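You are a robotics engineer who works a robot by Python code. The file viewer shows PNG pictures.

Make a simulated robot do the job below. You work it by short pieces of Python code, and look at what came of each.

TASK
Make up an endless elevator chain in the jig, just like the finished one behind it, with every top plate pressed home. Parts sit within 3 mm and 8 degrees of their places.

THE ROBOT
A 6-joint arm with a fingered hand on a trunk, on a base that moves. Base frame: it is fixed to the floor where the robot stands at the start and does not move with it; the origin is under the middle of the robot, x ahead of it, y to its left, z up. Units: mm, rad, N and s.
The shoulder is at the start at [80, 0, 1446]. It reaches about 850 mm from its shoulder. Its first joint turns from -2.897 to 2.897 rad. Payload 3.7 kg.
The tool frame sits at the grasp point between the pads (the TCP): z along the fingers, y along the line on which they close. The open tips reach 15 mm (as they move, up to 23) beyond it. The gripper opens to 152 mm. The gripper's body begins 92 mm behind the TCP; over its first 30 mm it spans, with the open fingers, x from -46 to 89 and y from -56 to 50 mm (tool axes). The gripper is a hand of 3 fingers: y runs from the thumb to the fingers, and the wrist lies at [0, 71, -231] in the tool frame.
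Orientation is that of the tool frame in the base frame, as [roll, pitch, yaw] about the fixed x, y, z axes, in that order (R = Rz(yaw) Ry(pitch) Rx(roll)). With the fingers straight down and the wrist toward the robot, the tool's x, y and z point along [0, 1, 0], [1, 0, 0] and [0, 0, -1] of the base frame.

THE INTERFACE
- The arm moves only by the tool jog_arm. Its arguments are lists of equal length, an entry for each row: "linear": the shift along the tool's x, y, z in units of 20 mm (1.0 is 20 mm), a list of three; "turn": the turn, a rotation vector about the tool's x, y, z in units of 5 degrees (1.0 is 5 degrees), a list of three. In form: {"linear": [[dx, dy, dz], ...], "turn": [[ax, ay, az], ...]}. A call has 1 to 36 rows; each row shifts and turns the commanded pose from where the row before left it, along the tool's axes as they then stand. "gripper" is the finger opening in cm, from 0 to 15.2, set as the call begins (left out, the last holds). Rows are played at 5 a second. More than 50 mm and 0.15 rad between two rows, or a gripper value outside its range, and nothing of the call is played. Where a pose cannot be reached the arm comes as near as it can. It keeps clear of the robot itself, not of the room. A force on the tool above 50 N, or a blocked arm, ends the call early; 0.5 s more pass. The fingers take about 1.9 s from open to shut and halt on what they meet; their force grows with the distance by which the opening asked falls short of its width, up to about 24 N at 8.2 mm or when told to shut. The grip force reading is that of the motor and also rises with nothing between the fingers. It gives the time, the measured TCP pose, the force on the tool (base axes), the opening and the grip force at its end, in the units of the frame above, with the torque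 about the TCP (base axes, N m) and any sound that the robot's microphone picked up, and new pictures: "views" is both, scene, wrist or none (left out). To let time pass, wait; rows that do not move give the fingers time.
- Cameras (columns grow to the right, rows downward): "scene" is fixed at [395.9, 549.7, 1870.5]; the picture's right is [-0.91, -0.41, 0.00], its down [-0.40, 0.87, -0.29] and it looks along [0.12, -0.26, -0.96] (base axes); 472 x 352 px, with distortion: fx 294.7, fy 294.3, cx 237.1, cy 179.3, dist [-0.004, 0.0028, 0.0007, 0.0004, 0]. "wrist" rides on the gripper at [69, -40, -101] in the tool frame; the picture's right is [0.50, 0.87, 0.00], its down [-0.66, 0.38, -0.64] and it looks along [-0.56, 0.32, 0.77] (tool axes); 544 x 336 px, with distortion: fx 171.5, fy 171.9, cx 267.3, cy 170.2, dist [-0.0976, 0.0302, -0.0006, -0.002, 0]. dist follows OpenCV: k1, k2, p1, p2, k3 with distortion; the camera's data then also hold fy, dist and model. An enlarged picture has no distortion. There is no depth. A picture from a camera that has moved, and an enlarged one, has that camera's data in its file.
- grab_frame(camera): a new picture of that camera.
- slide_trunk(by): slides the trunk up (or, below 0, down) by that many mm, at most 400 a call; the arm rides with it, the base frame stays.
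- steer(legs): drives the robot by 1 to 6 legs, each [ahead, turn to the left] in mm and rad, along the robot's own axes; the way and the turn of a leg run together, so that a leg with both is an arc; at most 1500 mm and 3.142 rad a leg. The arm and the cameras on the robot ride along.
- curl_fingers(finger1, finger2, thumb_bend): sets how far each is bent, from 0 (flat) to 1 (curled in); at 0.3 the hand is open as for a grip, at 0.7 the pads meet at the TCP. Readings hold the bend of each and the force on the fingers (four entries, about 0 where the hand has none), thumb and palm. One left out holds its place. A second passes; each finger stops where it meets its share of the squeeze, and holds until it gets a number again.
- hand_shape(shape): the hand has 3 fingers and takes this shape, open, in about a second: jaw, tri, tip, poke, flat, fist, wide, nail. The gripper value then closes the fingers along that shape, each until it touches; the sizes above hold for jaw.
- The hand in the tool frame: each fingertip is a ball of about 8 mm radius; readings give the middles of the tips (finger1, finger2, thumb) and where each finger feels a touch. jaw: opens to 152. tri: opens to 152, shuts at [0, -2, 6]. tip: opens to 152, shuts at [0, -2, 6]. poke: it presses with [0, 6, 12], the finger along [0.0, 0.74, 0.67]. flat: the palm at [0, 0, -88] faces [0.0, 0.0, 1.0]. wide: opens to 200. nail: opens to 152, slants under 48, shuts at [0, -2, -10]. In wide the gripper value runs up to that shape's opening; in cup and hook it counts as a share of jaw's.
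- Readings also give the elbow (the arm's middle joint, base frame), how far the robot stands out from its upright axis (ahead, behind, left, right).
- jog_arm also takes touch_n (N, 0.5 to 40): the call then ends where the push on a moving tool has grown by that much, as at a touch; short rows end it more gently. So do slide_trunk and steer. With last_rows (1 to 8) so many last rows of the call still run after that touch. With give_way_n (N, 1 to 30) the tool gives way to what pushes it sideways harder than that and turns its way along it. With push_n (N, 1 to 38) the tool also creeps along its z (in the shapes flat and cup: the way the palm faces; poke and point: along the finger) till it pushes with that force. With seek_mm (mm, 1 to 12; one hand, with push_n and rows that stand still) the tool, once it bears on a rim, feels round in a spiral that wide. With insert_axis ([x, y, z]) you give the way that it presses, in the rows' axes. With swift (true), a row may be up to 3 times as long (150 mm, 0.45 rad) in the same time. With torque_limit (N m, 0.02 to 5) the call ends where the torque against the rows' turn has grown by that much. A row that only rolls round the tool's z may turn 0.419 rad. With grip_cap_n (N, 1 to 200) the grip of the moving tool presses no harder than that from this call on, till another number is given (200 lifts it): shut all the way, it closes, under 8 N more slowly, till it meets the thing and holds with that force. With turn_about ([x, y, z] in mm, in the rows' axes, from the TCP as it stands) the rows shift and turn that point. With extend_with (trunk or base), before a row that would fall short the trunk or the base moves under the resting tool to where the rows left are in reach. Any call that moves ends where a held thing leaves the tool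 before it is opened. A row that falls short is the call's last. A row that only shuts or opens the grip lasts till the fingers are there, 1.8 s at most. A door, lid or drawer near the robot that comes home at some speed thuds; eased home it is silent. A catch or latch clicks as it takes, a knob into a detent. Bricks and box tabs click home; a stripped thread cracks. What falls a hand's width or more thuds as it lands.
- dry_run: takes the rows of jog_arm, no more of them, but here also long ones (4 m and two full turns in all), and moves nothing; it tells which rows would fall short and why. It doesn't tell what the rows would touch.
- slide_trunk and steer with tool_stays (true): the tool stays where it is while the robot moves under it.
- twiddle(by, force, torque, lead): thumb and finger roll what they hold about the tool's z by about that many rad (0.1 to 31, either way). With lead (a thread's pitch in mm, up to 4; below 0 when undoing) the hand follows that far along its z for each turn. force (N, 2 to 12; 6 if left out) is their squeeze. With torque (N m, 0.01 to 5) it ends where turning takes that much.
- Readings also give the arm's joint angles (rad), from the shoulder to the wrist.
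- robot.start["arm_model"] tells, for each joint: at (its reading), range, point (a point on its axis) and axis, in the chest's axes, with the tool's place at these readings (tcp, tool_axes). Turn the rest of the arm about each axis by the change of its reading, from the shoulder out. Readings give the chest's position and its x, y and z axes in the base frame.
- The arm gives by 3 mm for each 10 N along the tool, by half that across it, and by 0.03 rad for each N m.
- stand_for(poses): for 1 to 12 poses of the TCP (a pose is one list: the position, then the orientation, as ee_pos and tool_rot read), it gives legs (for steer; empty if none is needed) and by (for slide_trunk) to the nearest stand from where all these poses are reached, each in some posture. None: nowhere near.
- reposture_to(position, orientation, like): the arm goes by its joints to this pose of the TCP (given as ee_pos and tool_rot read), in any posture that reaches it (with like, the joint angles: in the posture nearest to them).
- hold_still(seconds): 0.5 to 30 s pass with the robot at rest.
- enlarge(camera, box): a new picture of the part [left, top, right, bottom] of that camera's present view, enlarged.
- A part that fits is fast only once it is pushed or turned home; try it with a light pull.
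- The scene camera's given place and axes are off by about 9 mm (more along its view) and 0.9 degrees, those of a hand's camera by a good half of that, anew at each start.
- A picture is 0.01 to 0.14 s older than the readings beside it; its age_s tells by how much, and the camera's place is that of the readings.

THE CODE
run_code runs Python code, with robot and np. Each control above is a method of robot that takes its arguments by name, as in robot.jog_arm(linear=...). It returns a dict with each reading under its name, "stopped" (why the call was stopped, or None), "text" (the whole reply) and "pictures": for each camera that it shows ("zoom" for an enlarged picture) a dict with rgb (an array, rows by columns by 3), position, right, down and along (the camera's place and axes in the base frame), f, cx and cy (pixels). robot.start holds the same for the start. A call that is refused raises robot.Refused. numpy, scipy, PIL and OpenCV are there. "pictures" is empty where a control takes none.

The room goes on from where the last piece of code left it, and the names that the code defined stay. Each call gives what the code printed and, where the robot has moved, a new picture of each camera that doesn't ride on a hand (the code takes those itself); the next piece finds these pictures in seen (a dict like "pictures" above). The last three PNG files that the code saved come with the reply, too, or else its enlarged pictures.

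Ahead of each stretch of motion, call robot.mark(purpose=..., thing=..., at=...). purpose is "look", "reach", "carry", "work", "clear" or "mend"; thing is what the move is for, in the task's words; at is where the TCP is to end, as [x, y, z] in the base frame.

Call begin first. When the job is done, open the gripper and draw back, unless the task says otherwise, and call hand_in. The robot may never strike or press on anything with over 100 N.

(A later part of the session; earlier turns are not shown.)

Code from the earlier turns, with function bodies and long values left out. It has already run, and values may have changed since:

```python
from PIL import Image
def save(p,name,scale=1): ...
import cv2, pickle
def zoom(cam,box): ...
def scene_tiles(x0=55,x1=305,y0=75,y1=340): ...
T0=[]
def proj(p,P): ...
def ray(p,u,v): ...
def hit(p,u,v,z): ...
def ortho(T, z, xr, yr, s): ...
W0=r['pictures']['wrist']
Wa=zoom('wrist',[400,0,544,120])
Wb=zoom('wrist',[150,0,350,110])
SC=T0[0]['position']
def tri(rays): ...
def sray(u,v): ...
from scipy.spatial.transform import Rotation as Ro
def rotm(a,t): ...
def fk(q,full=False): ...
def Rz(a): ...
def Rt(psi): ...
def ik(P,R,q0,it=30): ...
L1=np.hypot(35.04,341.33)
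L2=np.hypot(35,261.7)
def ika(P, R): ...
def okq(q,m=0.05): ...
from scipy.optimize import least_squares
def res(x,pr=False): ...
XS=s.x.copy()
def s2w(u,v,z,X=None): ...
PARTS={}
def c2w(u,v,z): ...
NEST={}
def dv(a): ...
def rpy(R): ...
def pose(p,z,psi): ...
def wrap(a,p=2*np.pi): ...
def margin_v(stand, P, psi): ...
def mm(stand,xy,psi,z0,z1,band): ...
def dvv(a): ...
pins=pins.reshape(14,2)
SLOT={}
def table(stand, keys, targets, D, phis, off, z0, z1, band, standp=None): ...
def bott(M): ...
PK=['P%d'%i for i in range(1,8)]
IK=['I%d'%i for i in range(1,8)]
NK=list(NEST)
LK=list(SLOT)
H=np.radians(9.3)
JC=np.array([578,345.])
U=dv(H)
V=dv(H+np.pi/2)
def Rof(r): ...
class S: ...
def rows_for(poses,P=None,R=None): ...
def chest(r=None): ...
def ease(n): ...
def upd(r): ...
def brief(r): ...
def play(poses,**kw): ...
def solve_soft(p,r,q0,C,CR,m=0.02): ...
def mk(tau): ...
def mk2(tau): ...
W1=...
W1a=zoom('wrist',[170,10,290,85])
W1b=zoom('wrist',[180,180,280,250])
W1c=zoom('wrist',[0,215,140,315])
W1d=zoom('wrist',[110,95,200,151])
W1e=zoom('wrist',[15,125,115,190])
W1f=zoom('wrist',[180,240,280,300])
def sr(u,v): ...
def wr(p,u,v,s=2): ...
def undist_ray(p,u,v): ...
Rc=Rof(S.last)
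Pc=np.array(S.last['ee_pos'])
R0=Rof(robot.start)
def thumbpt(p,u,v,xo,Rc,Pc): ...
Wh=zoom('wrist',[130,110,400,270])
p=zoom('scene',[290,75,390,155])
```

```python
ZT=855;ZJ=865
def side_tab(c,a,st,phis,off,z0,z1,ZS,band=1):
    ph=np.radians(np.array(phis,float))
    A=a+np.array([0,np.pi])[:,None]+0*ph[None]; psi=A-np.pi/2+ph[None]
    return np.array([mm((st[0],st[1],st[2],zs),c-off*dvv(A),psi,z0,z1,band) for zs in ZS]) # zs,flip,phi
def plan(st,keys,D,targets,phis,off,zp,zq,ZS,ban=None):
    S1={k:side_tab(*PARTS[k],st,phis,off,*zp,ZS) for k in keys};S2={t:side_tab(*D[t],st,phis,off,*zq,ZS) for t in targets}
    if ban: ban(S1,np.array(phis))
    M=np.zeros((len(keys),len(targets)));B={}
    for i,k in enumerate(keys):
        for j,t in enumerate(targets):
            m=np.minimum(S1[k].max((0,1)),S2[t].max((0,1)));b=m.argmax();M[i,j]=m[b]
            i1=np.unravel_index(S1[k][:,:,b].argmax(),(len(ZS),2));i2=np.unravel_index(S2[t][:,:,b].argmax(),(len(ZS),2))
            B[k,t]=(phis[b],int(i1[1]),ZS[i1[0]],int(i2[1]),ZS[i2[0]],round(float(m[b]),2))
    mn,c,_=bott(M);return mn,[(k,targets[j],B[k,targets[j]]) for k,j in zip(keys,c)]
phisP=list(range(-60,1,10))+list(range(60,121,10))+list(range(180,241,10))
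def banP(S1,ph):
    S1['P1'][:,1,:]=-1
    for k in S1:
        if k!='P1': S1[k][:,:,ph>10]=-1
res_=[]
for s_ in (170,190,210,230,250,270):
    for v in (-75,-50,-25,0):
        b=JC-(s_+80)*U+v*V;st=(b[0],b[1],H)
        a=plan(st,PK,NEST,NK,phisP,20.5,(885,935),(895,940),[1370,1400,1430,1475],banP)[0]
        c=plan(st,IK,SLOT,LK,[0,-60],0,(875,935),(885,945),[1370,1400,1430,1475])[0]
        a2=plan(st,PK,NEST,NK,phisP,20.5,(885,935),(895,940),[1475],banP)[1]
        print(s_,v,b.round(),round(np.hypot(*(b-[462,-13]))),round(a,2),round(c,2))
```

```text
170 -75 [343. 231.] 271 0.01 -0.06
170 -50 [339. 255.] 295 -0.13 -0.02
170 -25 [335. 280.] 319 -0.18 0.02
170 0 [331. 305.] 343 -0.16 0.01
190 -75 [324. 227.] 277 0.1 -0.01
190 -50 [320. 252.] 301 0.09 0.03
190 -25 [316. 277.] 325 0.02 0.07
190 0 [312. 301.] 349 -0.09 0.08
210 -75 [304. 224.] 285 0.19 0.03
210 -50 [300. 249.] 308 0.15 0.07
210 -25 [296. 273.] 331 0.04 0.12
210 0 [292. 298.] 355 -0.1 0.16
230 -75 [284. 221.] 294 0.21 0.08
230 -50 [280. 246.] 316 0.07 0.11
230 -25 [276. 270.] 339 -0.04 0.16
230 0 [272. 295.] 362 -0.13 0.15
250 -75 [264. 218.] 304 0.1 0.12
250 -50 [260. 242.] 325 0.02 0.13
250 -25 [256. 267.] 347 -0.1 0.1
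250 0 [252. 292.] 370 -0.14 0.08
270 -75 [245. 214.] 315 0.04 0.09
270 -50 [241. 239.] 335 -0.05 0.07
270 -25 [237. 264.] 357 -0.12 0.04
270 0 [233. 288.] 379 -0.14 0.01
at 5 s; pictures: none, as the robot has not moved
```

```python
def probe(p,psi):
    L,T=rows_for([(np.array(p,float),Rt(psi))]);return robot.dry_run(linear=L,turn=T)['text'].split('\n')[0]
for az in (0,35,-35):
  for dz in (530,590):
    for pr in (110,150):
      out=[]
      for rho in (260,230,200,170,140):
        p=np.array([80+rho*np.cos(np.radians(az)),rho*np.sin(np.radians(az)),1446.5-dz]);psi=np.radians(az+pr)
        t=probe(p,psi);q=ika(p-[0,0,1446.5],Rt(psi));el=fk(q,True)[3][2]
        out.append((rho,round(el[0]),round(el[1]),'ok' if t.startswith('every') else t[25:60]))
      print(az,dz,pr,out)
```

```text
0 530 110 [(260, 65, -4, 'ok'), (230, 38, -14, 'ok'), (200, 11, -26, 'ok'), (170, -13, -42, 'row 1: the arm would meet the robot'), (140, -33, -64, 'row 1: the arm would meet the robot')]
0 530 150 [(260, 22, -10, 'ok'), (230, -8, -18, 'ok'), (200, -36, -29, 'row 1: the arm would meet the robot'), (170, -62, -46, 'row 1: the arm would meet the robot'), (140, -82, -73, 'row 1: the arm would meet the robot')]
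0 590 110 [(260, 62, -5, 'ok'), (230, 35, -14, 'ok'), (200, 10, -26, 'ok'), (170, -13, -42, 'row 1: the arm would meet the robot'), (140, -31, -63, 'row 1: the arm would meet the robot')]
0 590 150 [(260, 20, -11, 'ok'), (230, -8, -18, 'ok'), (200, -35, -29, 'row 1: the arm would meet the robot'), (170, -58, -45, 'row 1: the arm would meet the robot'), (140, -76, -70, 'row 1: the arm would meet the robot')]
35 530 110 [(260, 70, -12, 'ok'), (230, 53, -35, 'ok'), (200, 38, -61, 'ok'), (170, 28, -88, 'ok'), (140, 25, -117, 'ok')]
35 530 150 [(260, 38, -42, 'ok'), (230, 18, -65, 'ok'), (200, 2, -91, 'ok'), (170, -10, -119, 'row 1: the arm would meet the robot'), (140, -11, -152, 'row 1: the arm would meet the robot')]
35 590 110 [(260, 68, -14, 'ok'), (230, 51, -37, 'ok'), (200, 38, -62, 'ok'), (170, 28, -88, 'ok'), (140, 26, -115, 'row 1: the arm would meet the robot')]
35 590 150 [(260, 37, -43, 'ok'), (230, 18, -66, 'ok'), (200, 3, -89, 'row 1: the arm would meet the robot'), (170, -8, -116, 'row 1: the arm would meet the robot'), (140, -8, -146, 'row 1: the arm would meet the robot')]
-35 530 110 [(260, 65, 5, 'ok'), (230, 37, 13, 'ok'), (200, 9, 18, 'ok'), (170, -21, 19, 'row 1: the arm would meet the robot'), (140, -49, 12, 'row 1: the arm would meet the robot')]
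-35 530 150 [(260, 26, 25, 'ok'), (230, -2, 35, 'ok'), (200, -32, 42, 'row 1: the arm would meet the robot'), (170, -63, 44, 'row 1: the arm would meet the robot'), (140, -94, 33, 'row 1: the arm would meet the robot')]
-35 590 110 [(260, 63, 6, 'ok'), (230, 35, 14, 'ok'), (200, 7, 19, 'ok'), (170, -20, 19, 'row 1: the arm would meet the robot'), (140, -47, 12, 'row 1: the arm would meet the robot')]
-35 590 150 [(260, 24, 26, 'ok'), (230, -3, 35, 'row 1: the arm would meet the robot'), (200, -31, 42, 'row 1: the arm would meet the robot'), (170, -59, 42, 'row 1: the arm would meet the robot'), (140, -87, 32, 'row 1: the arm would meet the robot')]
at 5 s; pictures: scene
```

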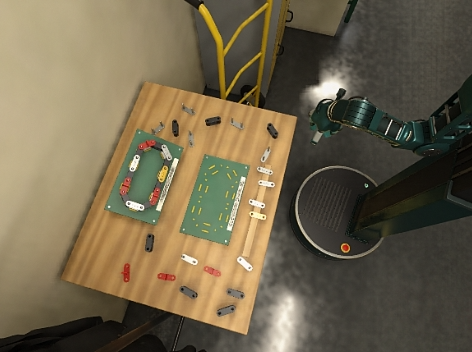

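```python
def margin_v(stand,P,psi):
    x,y,h,zs=stand
    P=np.asarray(P,float);psi=np.asarray(psi,float)
    wx=P[...,0]+70.7*np.cos(psi)-(x+79.9*np.cos(h));wy=P[...,1]+70.7*np.sin(psi)-(y+79.9*np.sin(h));wz=P[...,2]+230.6-zs
    az=np.arctan2(wy,wx);rho=np.hypot(wx,wy);D=np.hypot(rho,wz)
    a1=np.arctan2(35.04,341.33);a2=np.arctan2(-35,261.7)
    c=(D*D-L1*L1-L2*L2)/(2*L1*L2);g=np.arccos(np.clip(c,-1,1));q3=g+a1-a2
    q1=np.arctan2(rho,-wz)-np.arctan2(L2*np.sin(g),L1+L2*np.cos(g))-a1
    t=q1+q3;pr=wrap(psi-az)
    f=np.stack([-0.6428*np.cos(pr),-0.6428*np.sin(pr),-0.766+0*pr],-1)
    fa=np.stack([np.sin(t),0*t,-np.cos(t)],-1);fx=np.stack([np.cos(t),0*t,np.sin(t)],-1)
    q6=np.arccos(np.clip((f*fa).sum(-1),-1,1));q5=np.arctan2(f[...,1],-(f*fx).sum(-1))
    tx=np.stack([-np.sin(pr),np.cos(pr),0*pr],-1);n=np.cross(fa,f);n/=np.linalg.norm(n,axis=-1,keepdims=True)
    q7=np.arccos(np.clip((n*tx).sum(-1),-1,1))
    ex=79.9+L1*np.sin(q1+a1)*np.cos(az-h)
    m=np.minimum.reduce([2.007-q6,q6-0.25,2.862-np.abs(q5),3.0-q7,2.566-q3,q1+1.15,1.75-np.abs(wrap(az-h)),(L1+L2-D)/100,(ex-3)/120])
    return m,pr
def mats(st,keys,D,targets,phis,off,zp,zq,ZS,ban=None):
    S1={k:side_tab(*PARTS[k],st,phis,off,*zp,ZS) for k in keys};S2={t:side_tab(*D[t],st,phis,off,*zq,ZS) for t in targets}
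    if ban: ban(S1,np.array(phis))
    return np.array([[np.minimum(S1[k].max((0,1)),S2[t].max((0,1))).max() for t in targets] for k in keys])
ZS=[1370,1400,1430,1475]
for v in (-60,-25,10):
    b=JC-(225+80)*U+v*V;print('v',v,'leg',round(np.hypot(*(b-[462,-13]))))
    for s_ in (225,260,300,340,390):
        b=JC-(s_+80)*U+v*V;st=(b[0],b[1],H)
        a=mats(st,PK,NEST,NK,phisP,20.5,(885,935),(895,940),ZS,banP);c=mats(st,IK,SLOT,LK,[0,-60],0,(875,935),(885,945),ZS)
        t=mats(st,['R1','R2','R3','Y','S1','S2','S3'],NEST,NK,[0,-60],0,(870,935),(905,945),ZS)
        print(' s',s_)
        f=lambda r:''.join('#' if x>0.2 else '+' if x>0.1 else '-' if x>0.03 else '.' for x in r)
        for nm,M in (('P',a),('I',c),('T',t)): print('   ',nm,' '.join(f(r) for r in M))
```

```text
v -60 leg 305
 s 225
    P +#+.-.# ###..#. +#-.+-+ ###.-#. ....... ##+.+++ ###.-#-
    I +#..-.# ##+.--# #.+..-. ##+.--# +#..-.# +#..-.# +#..-.#
    T #-#..+. +#..-.- +#..-.- +#..-.- ....... ....... .......
 s 260
    P +-+.--. +++..+. +#-.++. ###.-#. ....... ##-.#+. ###.##.
    I ##.-+.# ##+-++# #.+..+. ##+-++# ##.-+.# ++.-+.+ ##.-+.#
    T ---..-. ++..+.. +#..+.. ....... ....... ....... .......
 s 300
    P +.+..+. ....... ##+-#+. ###.##. ....... ##+-#+. ###-##.
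    I ##.#+.# +++++#+ +.+.+#. +++++#+ ##.#+.# ....... ##.#+.#
    T ....... --.---. ##.-#-. ....... ....... ....... .......
 s 340
    P ....... ....... ##++##. ###.##. ++++++. ##-+#+. ###+##.
    I ##.##.# ++++##+ +.+.++. +.+.##. ##.##.# ....... ##.##.#
    T ....... ....... ##--#+. ....... ....... ....... +.+.-+.
 s 390
    P ....... ....... ###+##. ###.##+ ###+##. ##++##. ###+##.
    I ....... +.#.+#. +.+.++. ....... ##.##.# ....... ##.##.#
    T ....... ....... ##+-##. ....... ....... +.+..+- #.#..#-
v -25 leg 337
 s 225
    P ##+..+- #+#..+. +#-.... ###..#. ....... ##+..+. #+#..+.
    I ##..-.# ###.-+# +.#..+. ###.-+# ##..-.# ++..-.+ ##..-.#
    T #.#.... ++-..-. +#-..-. +#-..-. ....... ....... .......
 s 260
    P +.+.... -.-..-. ##-.+-. ###.-#. ....... ##+.++. ###.+#.
    I ##..+.# ###.+## -.#..#. ###.+## ##..+.# --..-.- ##..+.#
    T +.+.... ---.--. ##-.--. ....... ....... ....... .......
 s 300
    P +.+..+. ....... ##-.#+. ###.+#. ---.--. ##-.#+. ###.##.
    I ##.##.# ####### -.#.-#. ####### ##.##.# ....... ##.##.#
    T ....... ....... ##-.#+. ....... ....... ....... .......
 s 340
    P ....... ....... ##+.#+. ###.##. ###.##. ##+.#+. ###.##.
    I ++.++.+ ++#++#+ ..#.-#. --+--+- ##.##.# ....... ##.##.#
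    T ....... ....... ##+.##. ....... ....... ....... +.+..+.
 s 390
    P ....... ....... ###.##. #+#.+#+ ###.##. +++.++. ###.##.
    I ....... ..#.-#. ..#.-#. ..-.--. ##.##.# ....... ##.##.#
    T ....... ....... ##+.##. ....... ....... +.#..+- +.#..+-
v 10 leg 369
 s 225
    P ##+..-. #-#.... +++..-. ###..-. +++..-. ##+..+. #+#..-.
    I ++....+ ###..## ..#..#. ##+..+# ##....# ++....+ ##....#
    T +++..+. ---..-. ##+..+. ....... ....... ....... .......
 s 260
    P ..-.... ....... +++.-+. ###.-+. +++.-+. ##+.-+. ###.-#.
    I ++..-.+ ###.-## ..#..#. ##+.-+# ##..-.# --..-.- ##..-.#
    T -.+.... ....... ##+.-+. ....... ....... ....... .......
 s 300
    P ....... ....... ##+.#+. ###.+#. ##+.#+. +++.++. ###.##.
    I ##.##.# ####### ..#..#. ##+##+# ##.##.# ....... ##.##.#
    T -.-..-. ....... ##+.##. ....... ....... ....... -.-..-.
 s 340
    P ....... ....... ##+.##. ###.##. ###.##. +++.++. ###.##.
    I --.--.- ####### ..#..#. ++-++-+ ##.##.# ....... ##.##.#
    T ....... ....... ##+.##. ....... ..-..-. ....... ..#..+.
 s 390
    P ....... ....... ###.##. #+#.+#+ ###.##. ---.--. ###.##.
    I ....... ..#..#. ..#..#. ..-..-. ##.##.# ..-..-. ##.##.#
    T ....... ....... +++.++. ....... ..-..-- ..#..-- ..#..--
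at 5 s; pictures: none, as the robot has not moved
```

```python
def sim_legs(legs,x):
    x=np.array(x,float);tr=[]
    for d,a in legs:
        for i in range(20):
            x[2]+=a/40;x[:2]+=d/20*dv(x[2]);x[2]+=a/40;tr.append(x.copy())
    return np.array(tr)
x0=S.last['robot x, y, heading'];goal=np.array([286,238.])
f=lambda v:[[90,v[0]],[v[1],0],[90,H-x0[2]-v[0]]]
v=least_squares(lambda v:sim_legs(f(v),x0)[-1,:2]-goal,[0.8,200]).x
legs=[[float(a),float(b)] for a,b in f(v)];tr=sim_legs(legs,x0);print(legs,np.hypot(tr[:,0]-462,tr[:,1]+13).min())
def resync(r):
    upd(r);S.P=np.array(r['ee_pos']);S.R=Rof(r);return r
robot.mark(purpose='reach',thing='pin link',at=[612,322,1003])
r=resync(robot.slide_trunk(by=29));brief(r)
r=resync(robot.steer(legs=legs));print(r['text'])
W2=robot.grab_frame(camera='wrist')['pictures']['wrist'];save(W2,'a.png',2.4)
```

```text
[[90.0, 0.8715317791515105], [203.06454282107183, 0.0], [90.0, -0.7122161587160378]] 306.5566831762115
t 6.3 pos [334.1, 30.2, 1002.3] psi 144.81 tilt [ 0.18 -0.2 ] F [0.6, 0.3, 0.0] w 36.6 g 0.0 stop None cmd [ 334.1   30.2 1002.3]
clock: 12.2
ee_pos: [614.5, 317.5, 1004.0]
tool_rot: [-3.137, -0.001, -2.026]
contact_force: [-0.1, 0.0, -0.2]
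moment: [0.01, 0.01, 0.0]
grip_width: 36.6
grasp_force: 0.1
shape: jaw
bend: [0.61, 0.61, 0.61]
finger forces: [0.0, 0.0, 0.0, 0.1, 0.0, 0.1]
fingertips: [[23.0, 12.2, 5.6], [-23.2, 13.3, 6.7], [0.5, -26.3, 5.1]]
joint angles: [-0.347, -0.208, 0.0, 2.3, -0.56, -1.632, -2.351]
elbow: [338.9, 230.2, 1131.9]
trunk travel left (down, up): [-835.0, 5.0]
robot x, y, heading: [290.4, 232.8, 0.16]
stands out: [397.0, 268.0, 304.0, 304.0]
chest position: [290.4, 235.8, 1474.2]
chest axes: [[0.9878, 0.1559, 0.0007], [-0.1559, 0.9878, 0.0], [-0.0007, -0.0001, 1.0]]
at 12 s; pictures: scene, a.png
```

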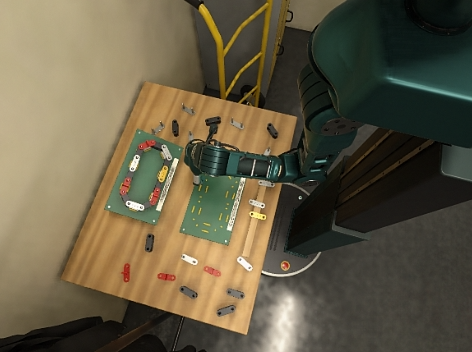

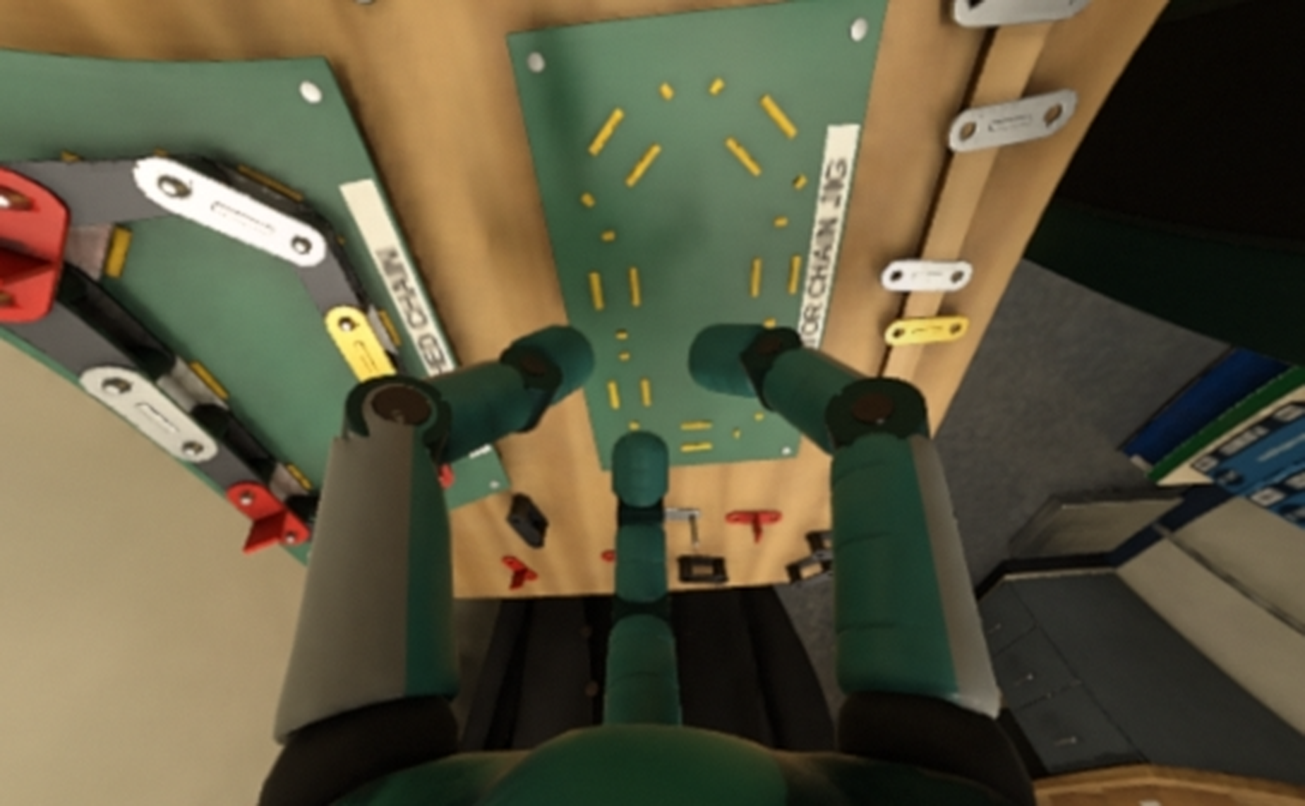

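```python
open('vis.py','w').write('''
import numpy as np, cv2
from scipy.spatial.transform import Rotation as Ro
from scipy.optimize import least_squares
from scipy.ndimage import map_coordinates
from PIL import Image
DIM=dict(p=41.0,r=9.8,t=3.0,pr=3.2,ph=37.0,ch=3.5,ptr=1.9,ih=26.0,it=2.6,ir=9.8,rr=8.6,hr=3.7,thr=4.0,tt=3.0,fh=30.,ft=3.5,fw=19.6,
         bw=3.5,bh=3.0,bl=24.,bs=6.0,gs=12.3,ge=32.7)
def Rz(a): return np.array([[np.cos(a),-np.sin(a),0],[np.sin(a),np.cos(a),0],[0,0,1]])
def prims(kind,D):
    h=D['p']/2
    # (type,cx,cy,a,b,z0,z1): stad: half length a, radius b; cone: radii a (bottom), b (top); box: half sizes
    if kind=='P':
        o=[('stad',0,0,h,D['r'],0,D['t'])]
        for s in(-1,1): o+=[('pin',s*h,0,0,D['pr'],D['t'],D['ph']-D['ch']),('cone',s*h,0,D['pr'],D['ptr'],D['ph']-D['ch'],D['ph'])]
        return o
    if kind=='I':
        o=[('stad',0,0,h,D['ir'],0,D['it']),('stad',0,0,h,D['ir'],D['ih']-D['it'],D['ih'])]
        for s in(-1,1): o+=[('rol',s*h,0,0,D['rr'],D['it'],D['ih']-D['it']),('hole',s*h,0,0,D['hr'],D['ih'],D['ih'])]
        return o
    if kind in 'TR':
        o=[('stad',0,0,h,D['r'],0,D['tt'])]+[('hole',s*h,0,0,D['thr'],D['tt'],D['tt']) for s in(-1,1)]
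        if kind=='R': o+=[('box',0,0,D['ft']/2,D['fw']/2,D['tt'],D['tt']+D['fh'])]
        return o
    if kind=='N':
        return [('box',0,s*D['gs'],D['bl']/2,D['bw']/2,0,D['bh']) for s in(-1,1)]+[('box',s*D['ge'],0,D['bw']/2,D['bs']/2,0,D['bh']) for s in(-1,1)]
def samples(kind,D,cam,sil=False):
    """edge points and tangents in the object frame; count does not depend on D or cam; mask of facing ones"""
    P=[];T=[];M=[];G=[]
    def add(p,t,m,g):
        p=np.asarray(p,float);P.append(p);T.append(np.broadcast_to(np.asarray(t,float),p.shape));M.append(np.broadcast_to(m,(len(p),)));G.append(np.full(len(p),g))
    for ty,cx,cy,a,b,z0,z1 in prims(kind,D):
        c=np.array([cx,cy])
        if ty=='stad':
            th=np.linspace(-np.pi/2,np.pi/2,22);n=np.c_[np.cos(th),np.sin(th)];s=np.linspace(-1,1,24)[1:-1]
            xy=np.r_[n*b+[a,0],-n*b-[a,0],np.c_[s*a,0*s+b],np.c_[s*a,0*s-b]];nn=np.r_[n,-n,np.c_[0*s,0*s+1],np.c_[0*s,0*s-1]]
        elif ty in('hole','cone','pin'):
            k=24 if ty=='hole' else 14
            th=np.arange(k)*2*np.pi/k;nn=np.c_[np.cos(th),np.sin(th)];xy=c+nn*b
        elif ty=='box':
            na=12 if a>5 else 3;nb=12 if b>5 else 3
            s=(np.arange(na)+.8)/(na+.6)*2-1;u=(np.arange(nb)+.8)/(nb+.6)*2-1
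            xy=c+np.r_[np.c_[s*a,0*s+b],np.c_[s*a,0*s-b],np.c_[0*u+a,u*b],np.c_[0*u-a,u*b]];nn=np.r_[np.c_[0*s,0*s+1],np.c_[0*s,0*s-1],np.c_[0*u+1,0*u],np.c_[0*u-1,0*u]]
        if ty!='rol':
            t=np.c_[-nn[:,1],nn[:,0],0*nn[:,0]];dd=cam[:2]-xy;fr=(dd*nn).sum(1)/(cam[2]-z1);front=fr>0
            if ty!='pin':
                if ty in('stad','box'): add(np.c_[xy,0*front+z1],t,(~front)|((fr*(z1-z0)>0.8)&(not sil)),0)
                else: add(np.c_[xy,0*front+z1],t,True,1 if ty=='hole' else 2)
            if ty in('stad','box','pin'): add(np.c_[xy,0*front+z0],t,front&((fr*(z1-z0)>0.8)|(ty!='stad')),3)
        if ty in('pin','rol'):
            d=cam[:2]-c;L=np.linalg.norm(d);an=np.arctan2(d[1],d[0]);off=np.arccos(min(1,b/max(L,1e-6)))
            z=np.linspace(z0+1,z1-.7,16)
            for s in(-1,1): add(np.c_[0*z+cx+b*np.cos(an+s*off),0*z+cy+b*np.sin(an+s*off),z],[0,0,1],L>b+8,4)
        if ty=='box' and z1-z0>10:
            z=np.linspace(z0+1,z1-1,14)
            for sx in(-1,1):
                for sy in(-1,1):
                    f1=(cam[0]-cx-sx*a)*sx>0;f2=(cam[1]-cy-sy*b)*sy>0
                    add(np.c_[0*z+cx+sx*a,0*z+cy+sy*b,z],[0,0,1],f1 or f2,4)
    return np.concatenate(P),np.concatenate(T),np.concatenate(M),np.concatenate(G)
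def sdf(kind,D,Q):
    d=np.full(Q.shape[:-1],1e3)
    for ty,cx,cy,a,b,z0,z1 in prims(kind,D):
        if ty=='hole': continue
        x=Q[...,0]-cx;y=Q[...,1]-cy;z=np.maximum(z0-Q[...,2],Q[...,2]-z1)
        if ty=='box': e=np.maximum(np.abs(x)-a,np.abs(y)-b)
        elif ty=='cone': e=np.hypot(x,y)-(a+(b-a)*np.clip((Q[...,2]-z0)/(z1-z0),0,1))
        else: e=np.hypot(np.maximum(np.abs(x)-a,0),y)-b
        d=np.minimum(d,np.maximum(e,z))
    return d
def capd(Q,a,b):
    ab=b-a;t=np.clip(((Q-a)@ab)/(ab@ab),0,1);return np.linalg.norm(Q-a-t[...,None]*ab,axis=-1)
STEP=np.r_[np.arange(0.7,12,0.7),np.arange(12,60,1.3),np.arange(60,330,4.)]
def visible(W,cam,objs,caps,D,me=None):
    d=cam-W;L=np.linalg.norm(d,axis=1);d=d/L[:,None]
    Q=W[:,None]+d[:,None]*np.minimum(STEP[None],L[:,None]-10)[...,None];ok=np.ones(len(W),bool)
    for i,(kind,R,t) in enumerate(objs):
        if np.linalg.norm(t-W.mean(0))>130: continue
        ok&=sdf(kind,D,(Q[:,:60]-t)@R).min(1)>(-0.08 if i==me else 0.5)
    for a,b,r in caps: ok&=capd(Q,a,b).min(1)>r
    return ok
def pj(tile,Rc,oc,W):
    d=(W-oc)@Rc;return np.stack([tile['cx']+tile['f']*d[...,0]/d[...,2],tile['cy']+tile['f']*d[...,1]/d[...,2]],-1),d[...,2]
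def prep(tile,sg):
    k=('b',sg)
    if k not in tile:
        im=np.sqrt(tile['rgb'].astype(np.float32)+4)*16;tile[k]=cv2.GaussianBlur(im,(0,0),sg)
    return tile[k]
def profile(tile,uv,n,s,sg):
    im=prep(tile,sg);X=(uv[:,None]+n[:,None]*s[None,:,None]).astype(np.float32)
    t=np.c_[-n[:,1],n[:,0]].astype(np.float32);out=0
    for k in(-1.5,0,1.5):
        Y=X+k*t[:,None];out=out+cv2.remap(im,Y[...,0],Y[...,1],cv2.INTER_LINEAR,borderMode=cv2.BORDER_REPLICATE)/3
    return out
def pick_tile(tiles,Rc,oc,W):
    best=np.full(len(W),-1);sc=np.zeros(len(W))
    for i,tl in enumerate(tiles):
        uv,z=pj(tl,Rc,oc,W);h,w=tl['rgb'].shape[:2]
        m=np.minimum(np.minimum(uv[:,0],w-1-uv[:,0]),np.minimum(uv[:,1],h-1-uv[:,1]));s=np.where((m>5)&(z>0),tl['f']*np.minimum(m,25),0)
        best[s>sc]=i;sc=np.maximum(s,sc)
    return best
def match(tiles,Rc,oc,W,T,win,thr=3.):
    """win in mm. gives per point the plane normal (camera axes) through the found edge, and a weight"""
    ti=pick_tile(tiles,Rc,oc,W);N=np.zeros((len(W),3));wt=np.zeros(len(W));FU=np.zeros((len(W),2))
    for i,tl in enumerate(tiles):
        k=np.where(ti==i)[0]
        if not len(k): continue
        uv,z=pj(tl,Rc,oc,W[k]);t=pj(tl,Rc,oc,W[k]+0.1*T[k])[0]-uv;t/=np.linalg.norm(t,axis=1)[:,None]+1e-9;n=np.c_[t[:,1],-t[:,0]]
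        wp=max(2.5,win*tl['f']/np.median(z));s=np.arange(-np.ceil(wp)-1,np.ceil(wp)+1.01,0.5)
        pr=profile(tl,uv,n,s,0.9 if wp<8 else 1.3);g=np.linalg.norm(pr[:,2:]-pr[:,:-2],axis=2);s=s[1:-1]
        pk=np.zeros_like(g,bool);pk[:,1:-1]=(g[:,1:-1]>=g[:,:-2])&(g[:,1:-1]>g[:,2:])
        sc=np.where(pk,np.sqrt(g)*np.exp(-0.5*(s/wp)**2*1.5),0);j=np.clip(sc.argmax(1),1,len(s)-2);a=np.arange(len(k))
        g0,g1,g2=g[a,j-1],g[a,j],g[a,j+1];off=s[j]+0.5*np.clip(0.5*(g0-g2)/(g0-2*g1+g2-1e-9),-1,1)
        f=uv+n*off[:,None];FU[k]=f
        N[k]=np.c_[n,-(n[:,0]*(f[:,0]-tl['cx'])+n[:,1]*(f[:,1]-tl['cy']))/tl['f']]
        wt[k]=np.where((sc.max(1)>0)&(g1>thr),np.clip(g1/15,0.3,1),0)
    N/=np.linalg.norm(N,axis=1)[:,None]+1e-9
    return N,wt,ti,FU
def score_map(tiles,Rc,oc,Ws,Ts,sg):
    """Ws: (hyp,n,3). sum of edge strength across the edges"""
    ti=pick_tile(tiles,Rc,oc,Ws.mean(0));out=np.zeros(len(Ws))
    for i,tl in enumerate(tiles):
        k=np.where(ti==i)[0]
        if not len(k): continue
        uv,z=pj(tl,Rc,oc,Ws[:,k]);t=pj(tl,Rc,oc,Ws[:,k]+0.1*Ts[:,k])[0]-uv;t/=np.linalg.norm(t,axis=-1)[...,None]+1e-9;n=np.stack([t[...,1],-t[...,0]],-1)
        sp=max(1,round(sg*tl['f']/np.median(z)));im=prep(tl,sp)
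        A=(uv+n*sp).astype(np.float32);B=(uv-n*sp).astype(np.float32)
        g=np.linalg.norm(cv2.remap(im,A[...,0],A[...,1],cv2.INTER_LINEAR,borderMode=cv2.BORDER_REPLICATE)-cv2.remap(im,B[...,0],B[...,1],cv2.INTER_LINEAR,borderMode=cv2.BORDER_REPLICATE),axis=-1)
        out+=np.sqrt(np.minimum(g,60)).sum(1)
    return out
''')
import importlib,sys
sys.path.insert(0,'.');import vis;importlib.reload(vis)
from vis import DIM,samples,visible,pj,match,score_map,pick_tile
VIEWS=[]
def mkview(tiles,rd,name):
    t=tiles[0]
    v=dict(name=name,tiles=tiles,rd={k:x for k,x in rd.items() if k!='pictures'},o=np.array(t['position'],float),R=np.array([t['right'],t['down'],t['along']]).T)
    u,_,vt=np.linalg.svd(v['R']);v['R']=u@vt
    VIEWS.append(v);return v
tl=[zoom('wrist',[x,y,x+100,y+62]) for y in(10,58,106,150) for x in(205,270)]+[zoom('wrist',[360,100,420,155]),zoom('wrist',[380,20,460,75])]
V2=mkview(tl,S.last,'jig0')
V0=mkview([Wa,Wb],robot.start,'start');V1=mkview([W1b,W1d,W1e,W1f,Wh],S.log[0],'tuck')
save(tl[0],'a.png',2);save(tl[3],'b.png',2);save(tl[8],'c.png',2)
```

```text
at 12 s; pictures: a.png, b.png, c.png
```

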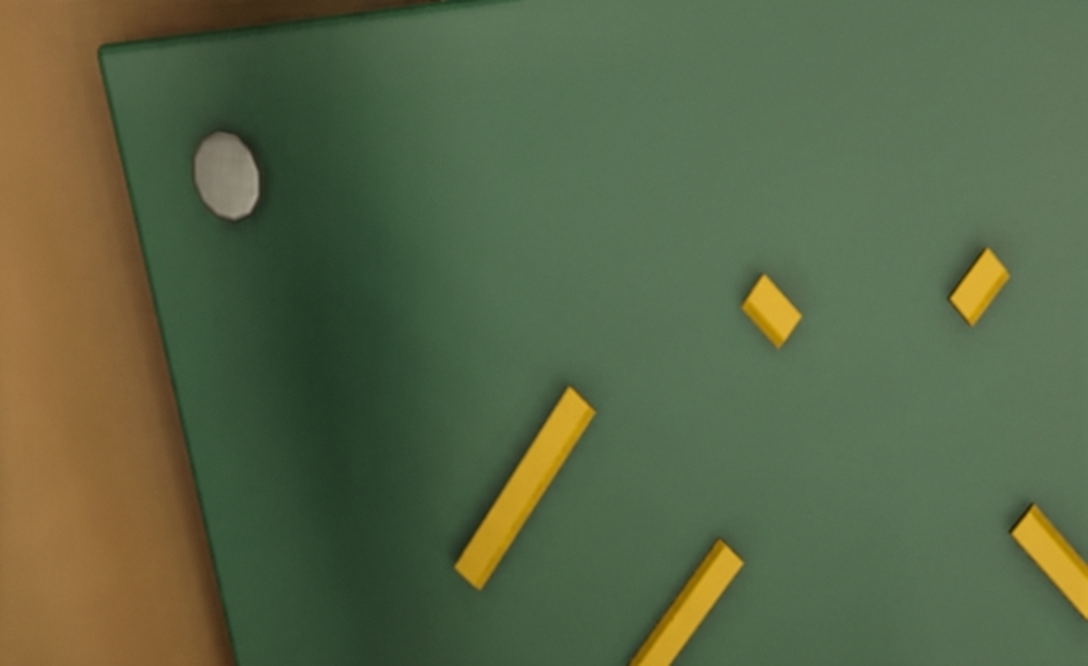

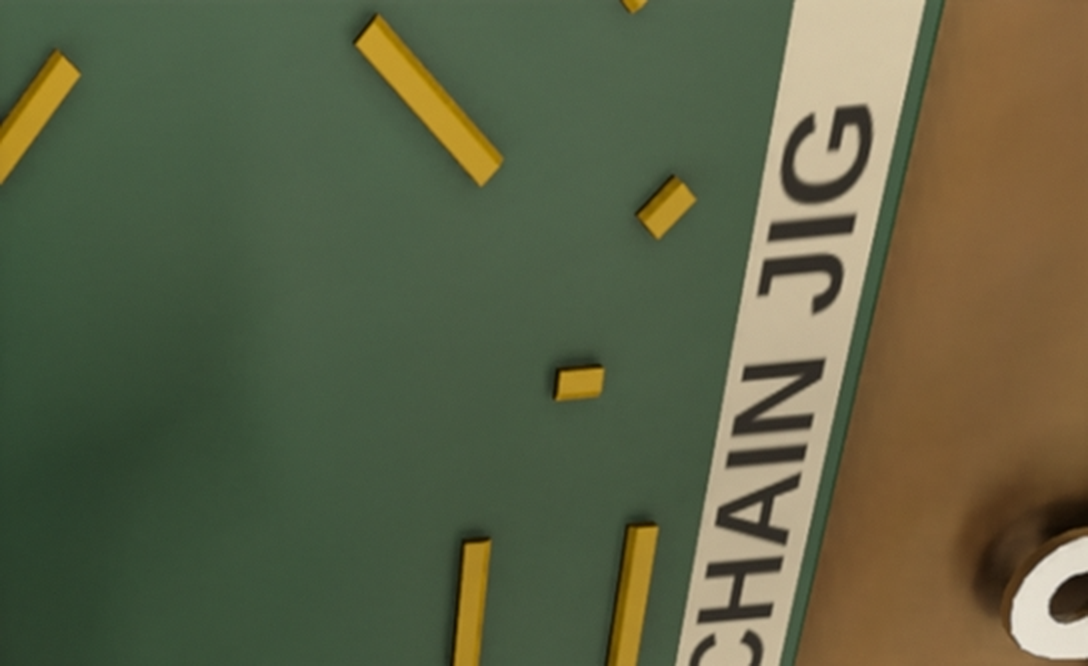

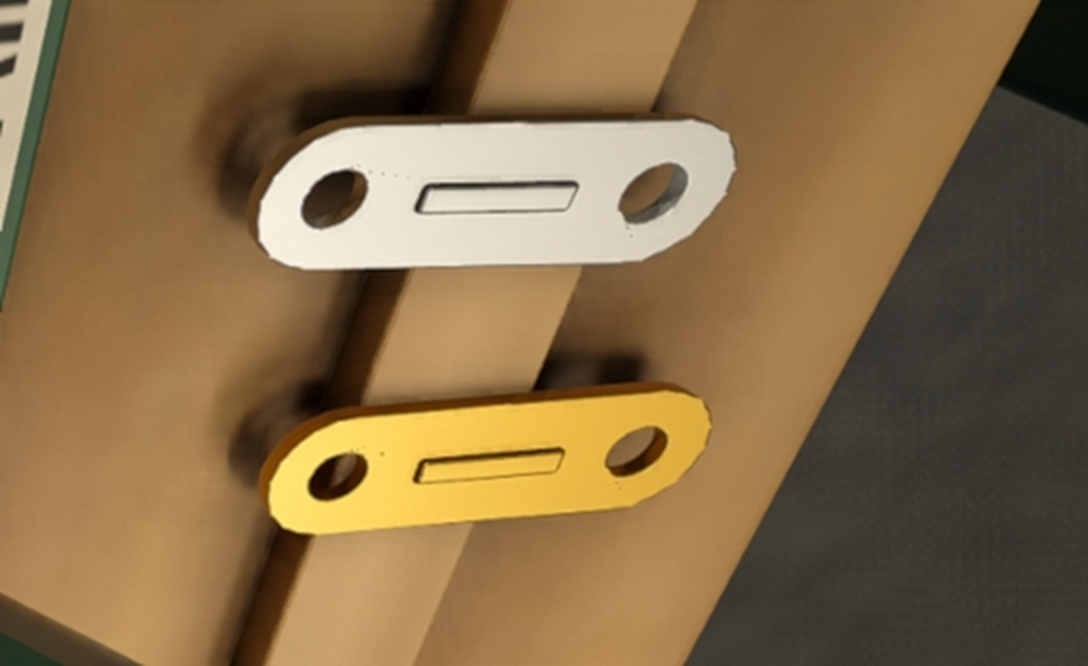

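```python
import time
def jig_geom(J,p):
    ang=np.radians([0,0,0,0,-45,-90,-135,-180,-180,-180,-180,-225,-270,-315])+J[2]
    pts=np.vstack([[0,0],np.cumsum(p*dvv(ang),0)]);pts=pts-pts[:14].mean(0)+J[:2]
    out={}
    for i in range(14): out[('N%d' if i%2==0 else 'L%d')%(i//2+1)]=((pts[i]+pts[i+1])/2,ang[i])
    return out
KIND=lambda k:{'P':'P','I':'I','R':'R','Y':'T','S':'T','N':'N'}[k[0]]
class M: pass
M.par={'X':np.zeros(6),'ZT':np.array([855.]),'ZJ':np.array([865.]),'ZR':np.array([865.]),'J':np.r_[pins.mean(0),np.radians(-80.7)]}
for k,(c,a) in PARTS.items(): M.par[k]=np.r_[c,a]
for k,x in DIM.items(): M.par['d_'+k]=np.array([x],float)
def dims(par): return {k:par['d_'+k][0] for k in DIM}
def opose(k,par):
    if k[0]=='N':
        c,a=jig_geom(par['J'],par['d_p'][0])[k];return Rz(a),np.r_[c,par['ZJ'][0]]
    x=par[k]
    if len(x)==6: return Ro.from_rotvec([x[4],x[5],0]).as_matrix()@Rz(x[2]),np.array([x[0],x[1],x[3]])
    return Rz(x[2]),np.r_[x[:2],par['ZR' if k[0] in 'YS' else 'ZT'][0]]
def cpose(v,par):
    R,o=v['R'],v['o']
    if v['name']!='scene':
        X=par['X'];o=o+R@X[:3];R=R@Ro.from_rotvec(X[3:]).as_matrix()
    e=par.get('v_'+v['name'],np.zeros(6));return Ro.from_rotvec(e[3:]).as_matrix()@R,o+e[:3]
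def caps_of(v,grow=0):
    if v['name']=='scene': return []
    rd=v['rd'];R=Rof(rd);P=np.array(rd['ee_pos']);out=[]
    for tip in np.array(rd['fingertips']):
        r=np.hypot(*tip[:2]);u=np.r_[tip[:2]/r,0];z=np.array([0,0,1.])
        kn=u*(54+(r-26)*0.36)+z*(-47-(r-26)*0.12);dip=u*(35+(r-26)*0.85)+z*(-20);ba=u*36+z*-100
        if rd['shape']=='nail': dip=dip+u*5
        for a,b,rr in((tip,dip,11),(dip,kn,11),(kn,ba,12)): out.append((P+R@a,P+R@b,rr+grow))
    return out
def osamp(k,v,par,cp=None):
    R,t=opose(k,par);Rc,oc=cp or cpose(v,par)
    P,T,Mk,G=samples(KIND(k),dims(par),R.T@(oc-t),sil=(k[0]=='N'));return P@R.T+t,T@R.T,Mk,G
def vmask(k,v,par,others):
    W,T,Mk,G=osamp(k,v,par);Rc,oc=cpose(v,par)
    ks=[k]+[o for o in others if o!=k];objs=[(KIND(o),)+opose(o,par) for o in ks]
    Mk=Mk.copy();Mk[Mk]=visible(W[Mk],oc,objs,caps_of(v),dims(par),0)
    return W,T,Mk,G
def observe(k,v,par,win,others=()):
    W,T,Mk,G=vmask(k,v,par,others);Rc,oc=cpose(v,par);idx=np.where(Mk)[0]
    if len(idx)==0: return None
    N,wt,ti,FU=match(v['tiles'],Rc,oc,W[idx],T[idx],win);ok=wt>0
    return dict(k=k,v=v,idx=idx[ok],N=N[ok],wt=wt[ok],ti=ti[ok],FU=FU[ok],nvis=int((ti>=0).sum()))
def ores(ob,par):
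    cp=cpose(ob['v'],par);W=osamp(ob['k'],ob['v'],par,cp)[0][ob['idx']]
    return (((W-cp[1])@cp[0])*ob['N']).sum(1)
def deps(ob):
    k=ob['k'];d=['X','v_'+ob['v']['name']]+(['J','ZJ'] if k[0]=='N' else [k,'ZT','ZR'])
    return d+['d_'+x for x in {'P':'p r t pr ph ch ptr','I':'p ih it ir rr hr','T':'p r tt thr','R':'p r tt thr fh ft fw','N':'p bw bh bl bs gs ge'}[KIND(k)].split()]
def solve(obs,par,free,prior,it=3,sig=0.25):
    # prior: name->(mean,sigma); robust Gauss-Newton
    off={};n=0
    for f in free: off[f]=n;n+=len(par[f])
    for _ in range(it):
        Hh=np.eye(n)*1e-6;g=np.zeros(n)
        for ob in obs:
            r=ores(ob,par);sg=sig*(1.5 if ob['v']['name']=='scene' else 1);w=ob['wt']/(1+(r/sg)**2)**1.5/sg**2*0.3;cols=[];Jm=[]
            for f in deps(ob):
                if f in off:
                    for i in range(len(par[f])):
                        par[f][i]+=1e-4;Jm.append((ores(ob,par)-r)/1e-4);par[f][i]-=1e-4;cols.append(off[f]+i)
            if not cols: continue
            Jm=np.array(Jm);Hh[np.ix_(cols,cols)]+=(Jm*w)@Jm.T;g[cols]+=(Jm*w)@r
        for f,(m,s) in prior.items():
            if f in off:
                i=off[f]+np.arange(len(par[f]));Hh[i,i]+=1/np.asarray(s)**2;g[i]+=(par[f]-m)/np.asarray(s)**2
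        dx=-np.linalg.solve(Hh,g)
        for f in free: par[f]+=dx[off[f]:off[f]+len(par[f])]
    Cv=np.sqrt(np.diag(np.linalg.inv(Hh)));return {f:Cv[off[f]:off[f]+len(par[f])] for f in free}
def coarse(k,v,par,rng=6,arng=6,others=(),step=0.75,sg=0.4):
    W,T,Mk,G=vmask(k,v,par,others);Rc,oc=cpose(v,par);W=W[Mk];T=T[Mk];c=opose(k,par)[1]
    s=np.arange(-rng,rng+.01,step);hy=np.array([(x,y,a) for x in s for y in s for a in np.radians(np.arange(-arng,arng+.1,1.5))])
    Rm=Ro.from_euler('z',hy[:,2:3]).as_matrix();Ws=np.einsum('hij,nj->hni',Rm,W-c)+c+np.c_[hy[:,:2],0*hy[:,0]][:,None];Ts=np.einsum('hij,nj->hni',Rm,T)
    sc=score_map(v['tiles'],Rc,oc,Ws,Ts,sg);return hy[sc.argmax()]
def overlay(v,ks,par,ti,name,scale=2,others=None,obs=None):
    tl=v['tiles'][ti];im=cv2.resize(tl['rgb'],None,fx=scale,fy=scale,interpolation=cv2.INTER_CUBIC);Rc,oc=cpose(v,par)
    im=(255*(im/255.)**0.75).astype(np.uint8)
    for k in ks:
        W,T,Mk,G=vmask(k,v,par,others or ks);uv,z=pj(tl,Rc,oc,W[Mk])
        for u in uv[z>0]:
            if np.abs(u).max()<3000: cv2.circle(im,(int(round((u[0]+.5)*scale*4-2)),int(round((u[1]+.5)*scale*4-2))),6,(0,255,255) if k[0] in 'RN' else (255,0,255),-1,cv2.LINE_AA,2)
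    if name: Image.fromarray(im).save(name)
    return im
VS=mkview(T0,robot.start,'scene');M.par['v_scene']=np.r_[XS[3:6],XS[:3]]
for v in (V0,V1,V2): M.par['v_'+v['name']]=np.zeros(6)
t0=time.time();ALLP=list(PARTS)
for k in ALLP:
    d=coarse(k,VS,M.par,3,3,sg=0.5);M.par[k]+=d
print(time.time()-t0)
for v,ks in ((V2,['N3','N4','N2','N5','S1','Y','S2']),(V1,['S3','S2','S1','I3','P4','I2']),(V0,['P4','I2']),(VS,['N1','N4'])):
    print(v['name'],[(k,coarse(k,v,M.par,7,0).round(1)[:2].tolist()) for k in ks])
```

```text
1.3456878662109375
jig0 [('N3', [-1.8, 6.5]), ('N4', [3.5, 6.5]), ('N2', [0.5, 6.5]), ('N5', [2.0, 6.5]), ('S1', [5.0, 6.5]), ('Y', [5.8, 6.5]), ('S2', [0.5, 6.5])]
tuck [('S3', [-0.2, 1.2]), ('S2', [-0.2, 0.5]), ('S1', [-0.2, -1.0]), ('I3', [-0.2, 2.0]), ('P4', [2.0, 3.5]), ('I2', [5.0, 3.5])]
start [('P4', [1.2, -5.5]), ('I2', [-2.5, -7.0])]
scene [('N1', [-1.0, 1.2]), ('N4', [-1.8, 2.0])]
at 12 s; pictures: none, as the robot has not moved
```

```python
def view_coarse(v,ks,par,rng=12,zs=(-6,-3,0,3,6),step=1.0,sg=0.6,others=None):
    Rc,oc=cpose(v,par);A=[vmask(k,v,par,others or ks) for k in ks];W=np.concatenate([a[0][a[2]] for a in A])[::2];T=np.concatenate([a[1][a[2]] for a in A])[::2]
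    s=np.arange(-rng,rng+.01,step);hy=np.array([(x,y,z) for x in s for y in s for z in zs])
    sc=score_map(v['tiles'],Rc,oc,W[None]+hy[:,None],np.broadcast_to(T,(len(hy),)+T.shape),sg);return hy[sc.argmax()]
SEE={'scene':ALLP+NK,'jig0':NK+['S1','Y','S2'],'tuck':['S3','S2','S1','Y','I3','P4','I2','N4','N5','N6','N7','P6','R3','R2','I5'],'start':['P4','I2','I3']}
VN={v['name']:v for v in VIEWS}
d=view_coarse(VS,NK,M.par,4,(0,));M.par['J'][:2]+=d[:2];print(d)
for n in ('jig0','tuck','start'):
    d=view_coarse(VN[n],SEE[n],M.par);M.par['v_'+n][:3]-=d;print(n,d)
def priors(loose=1):
    pr={'X':(np.zeros(6),[3.5,3.5,3.5,.006,.006,.006]),'v_scene':(np.zeros(6),[7,7,12,.012,.012,.012])}
    for k,x in DIM.items(): pr['d_'+k]=(np.array([x]),[1.0 if x<20 else 2.0])
    for v in VIEWS:
        if v['name']!='scene': pr['v_'+v['name']]=(np.zeros(6),np.array([.8,.8,.8,.003,.003,.003])*loose)
    return pr
def ba(see,wins,free,loose=1,sigs=None):
    for win in wins:
        obs=[observe(k,VN[n],M.par,win*(1.5 if n=='scene' else 1),ks) for n,ks in see.items() for k in ks];obs=[o for o in obs if o and len(o['idx'])>8]
        sd=solve(obs,M.par,free,priors(loose),it=2,sig=max(0.2,win/3))
    return obs,sd
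t0=time.time()
free=['X','ZT','ZJ','ZR','J']+ALLP+['v_'+n for n in SEE]
obs,sd=ba(SEE,[2.5,2,1.5],free,4)
free+=['d_'+k for k in DIM]
obs,sd=ba(SEE,[1.5,1.2,1.0,0.8],free,2)
print(time.time()-t0)
for f in free:
    if f not in ALLP: print(f,M.par[f].round(3),sd[f].round(3))
Image.fromarray(np.vstack([overlay(V2,SEE['jig0'],M.par,3,None),overlay(V2,SEE['jig0'],M.par,8,None)])).save('a.png')
Image.fromarray(np.vstack([overlay(V1,SEE['tuck'],M.par,1,None),overlay(V1,SEE['tuck'],M.par,2,None)])).save('b.png')
Image.fromarray(np.vstack([overlay(V0,SEE['start'],M.par,0,None),overlay(V1,SEE['tuck'],M.par,3,None)])).save('c.png')
```

```text
[-1.  2.  0.]
jig0 [ 1.  8. -6.]
tuck [1. 1. 0.]
start [ 5. -4. -6.]
34.75114989280701
X [-1.865e+00 -3.372e+00 -2.838e+00  2.000e-03  1.100e-02  3.000e-03] [0.997 2.293 2.677 0.003 0.004 0.004]
ZT [853.916] [3.721]
ZJ [861.823] [3.707]
ZR [862.613] [3.706]
J [575.383 349.273  -1.407] [1.621 1.778 0.004]
v_scene [ 4.634e+00  2.525e+00 -2.200e-02 -1.500e-02 -4.000e-03 -0.000e+00] [2.413e+00 2.796e+00 4.932e+00 1.000e-03 1.000e-03 4.000e-03]
v_jig0 [-8.070e-01 -1.839e+00 -5.220e-01  0.000e+00  4.000e-03  1.000e-03] [1.415 1.412 0.976 0.003 0.003 0.003]
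v_tuck [1.127e+00 1.354e+00 8.600e-01 1.000e-03 2.000e-03 1.000e-03] [1.432 1.42  0.963 0.003 0.003 0.003]
v_start [-0.563  0.353 -0.338  0.004 -0.002  0.003] [1.551 1.552 1.054 0.004 0.004 0.003]
d_p [40.976] [0.193]
d_r [9.355] [0.048]
d_t [2.475] [0.075]
d_pr [3.505] [0.031]
d_ph [36.032] [0.212]
d_ch [3.492] [1.]
d_ptr [1.634] [0.059]
d_ih [25.416] [0.135]
d_it [2.612] [0.072]
d_ir [9.43] [0.051]
d_rr [8.322] [0.061]
d_hr [3.845] [0.039]
d_thr [3.757] [0.035]
d_tt [2.685] [0.05]
d_fh [27.735] [0.264]
d_ft [3.223] [0.134]
d_fw [19.014] [0.195]
d_bw [3.586] [0.06]
d_bh [2.333] [0.1]
d_bl [23.524] [0.159]
d_bs [5.752] [0.111]
d_gs [11.979] [0.063]
d_ge [32.517] [0.163]
at 12 s; pictures: a.png, b.png, c.png
```

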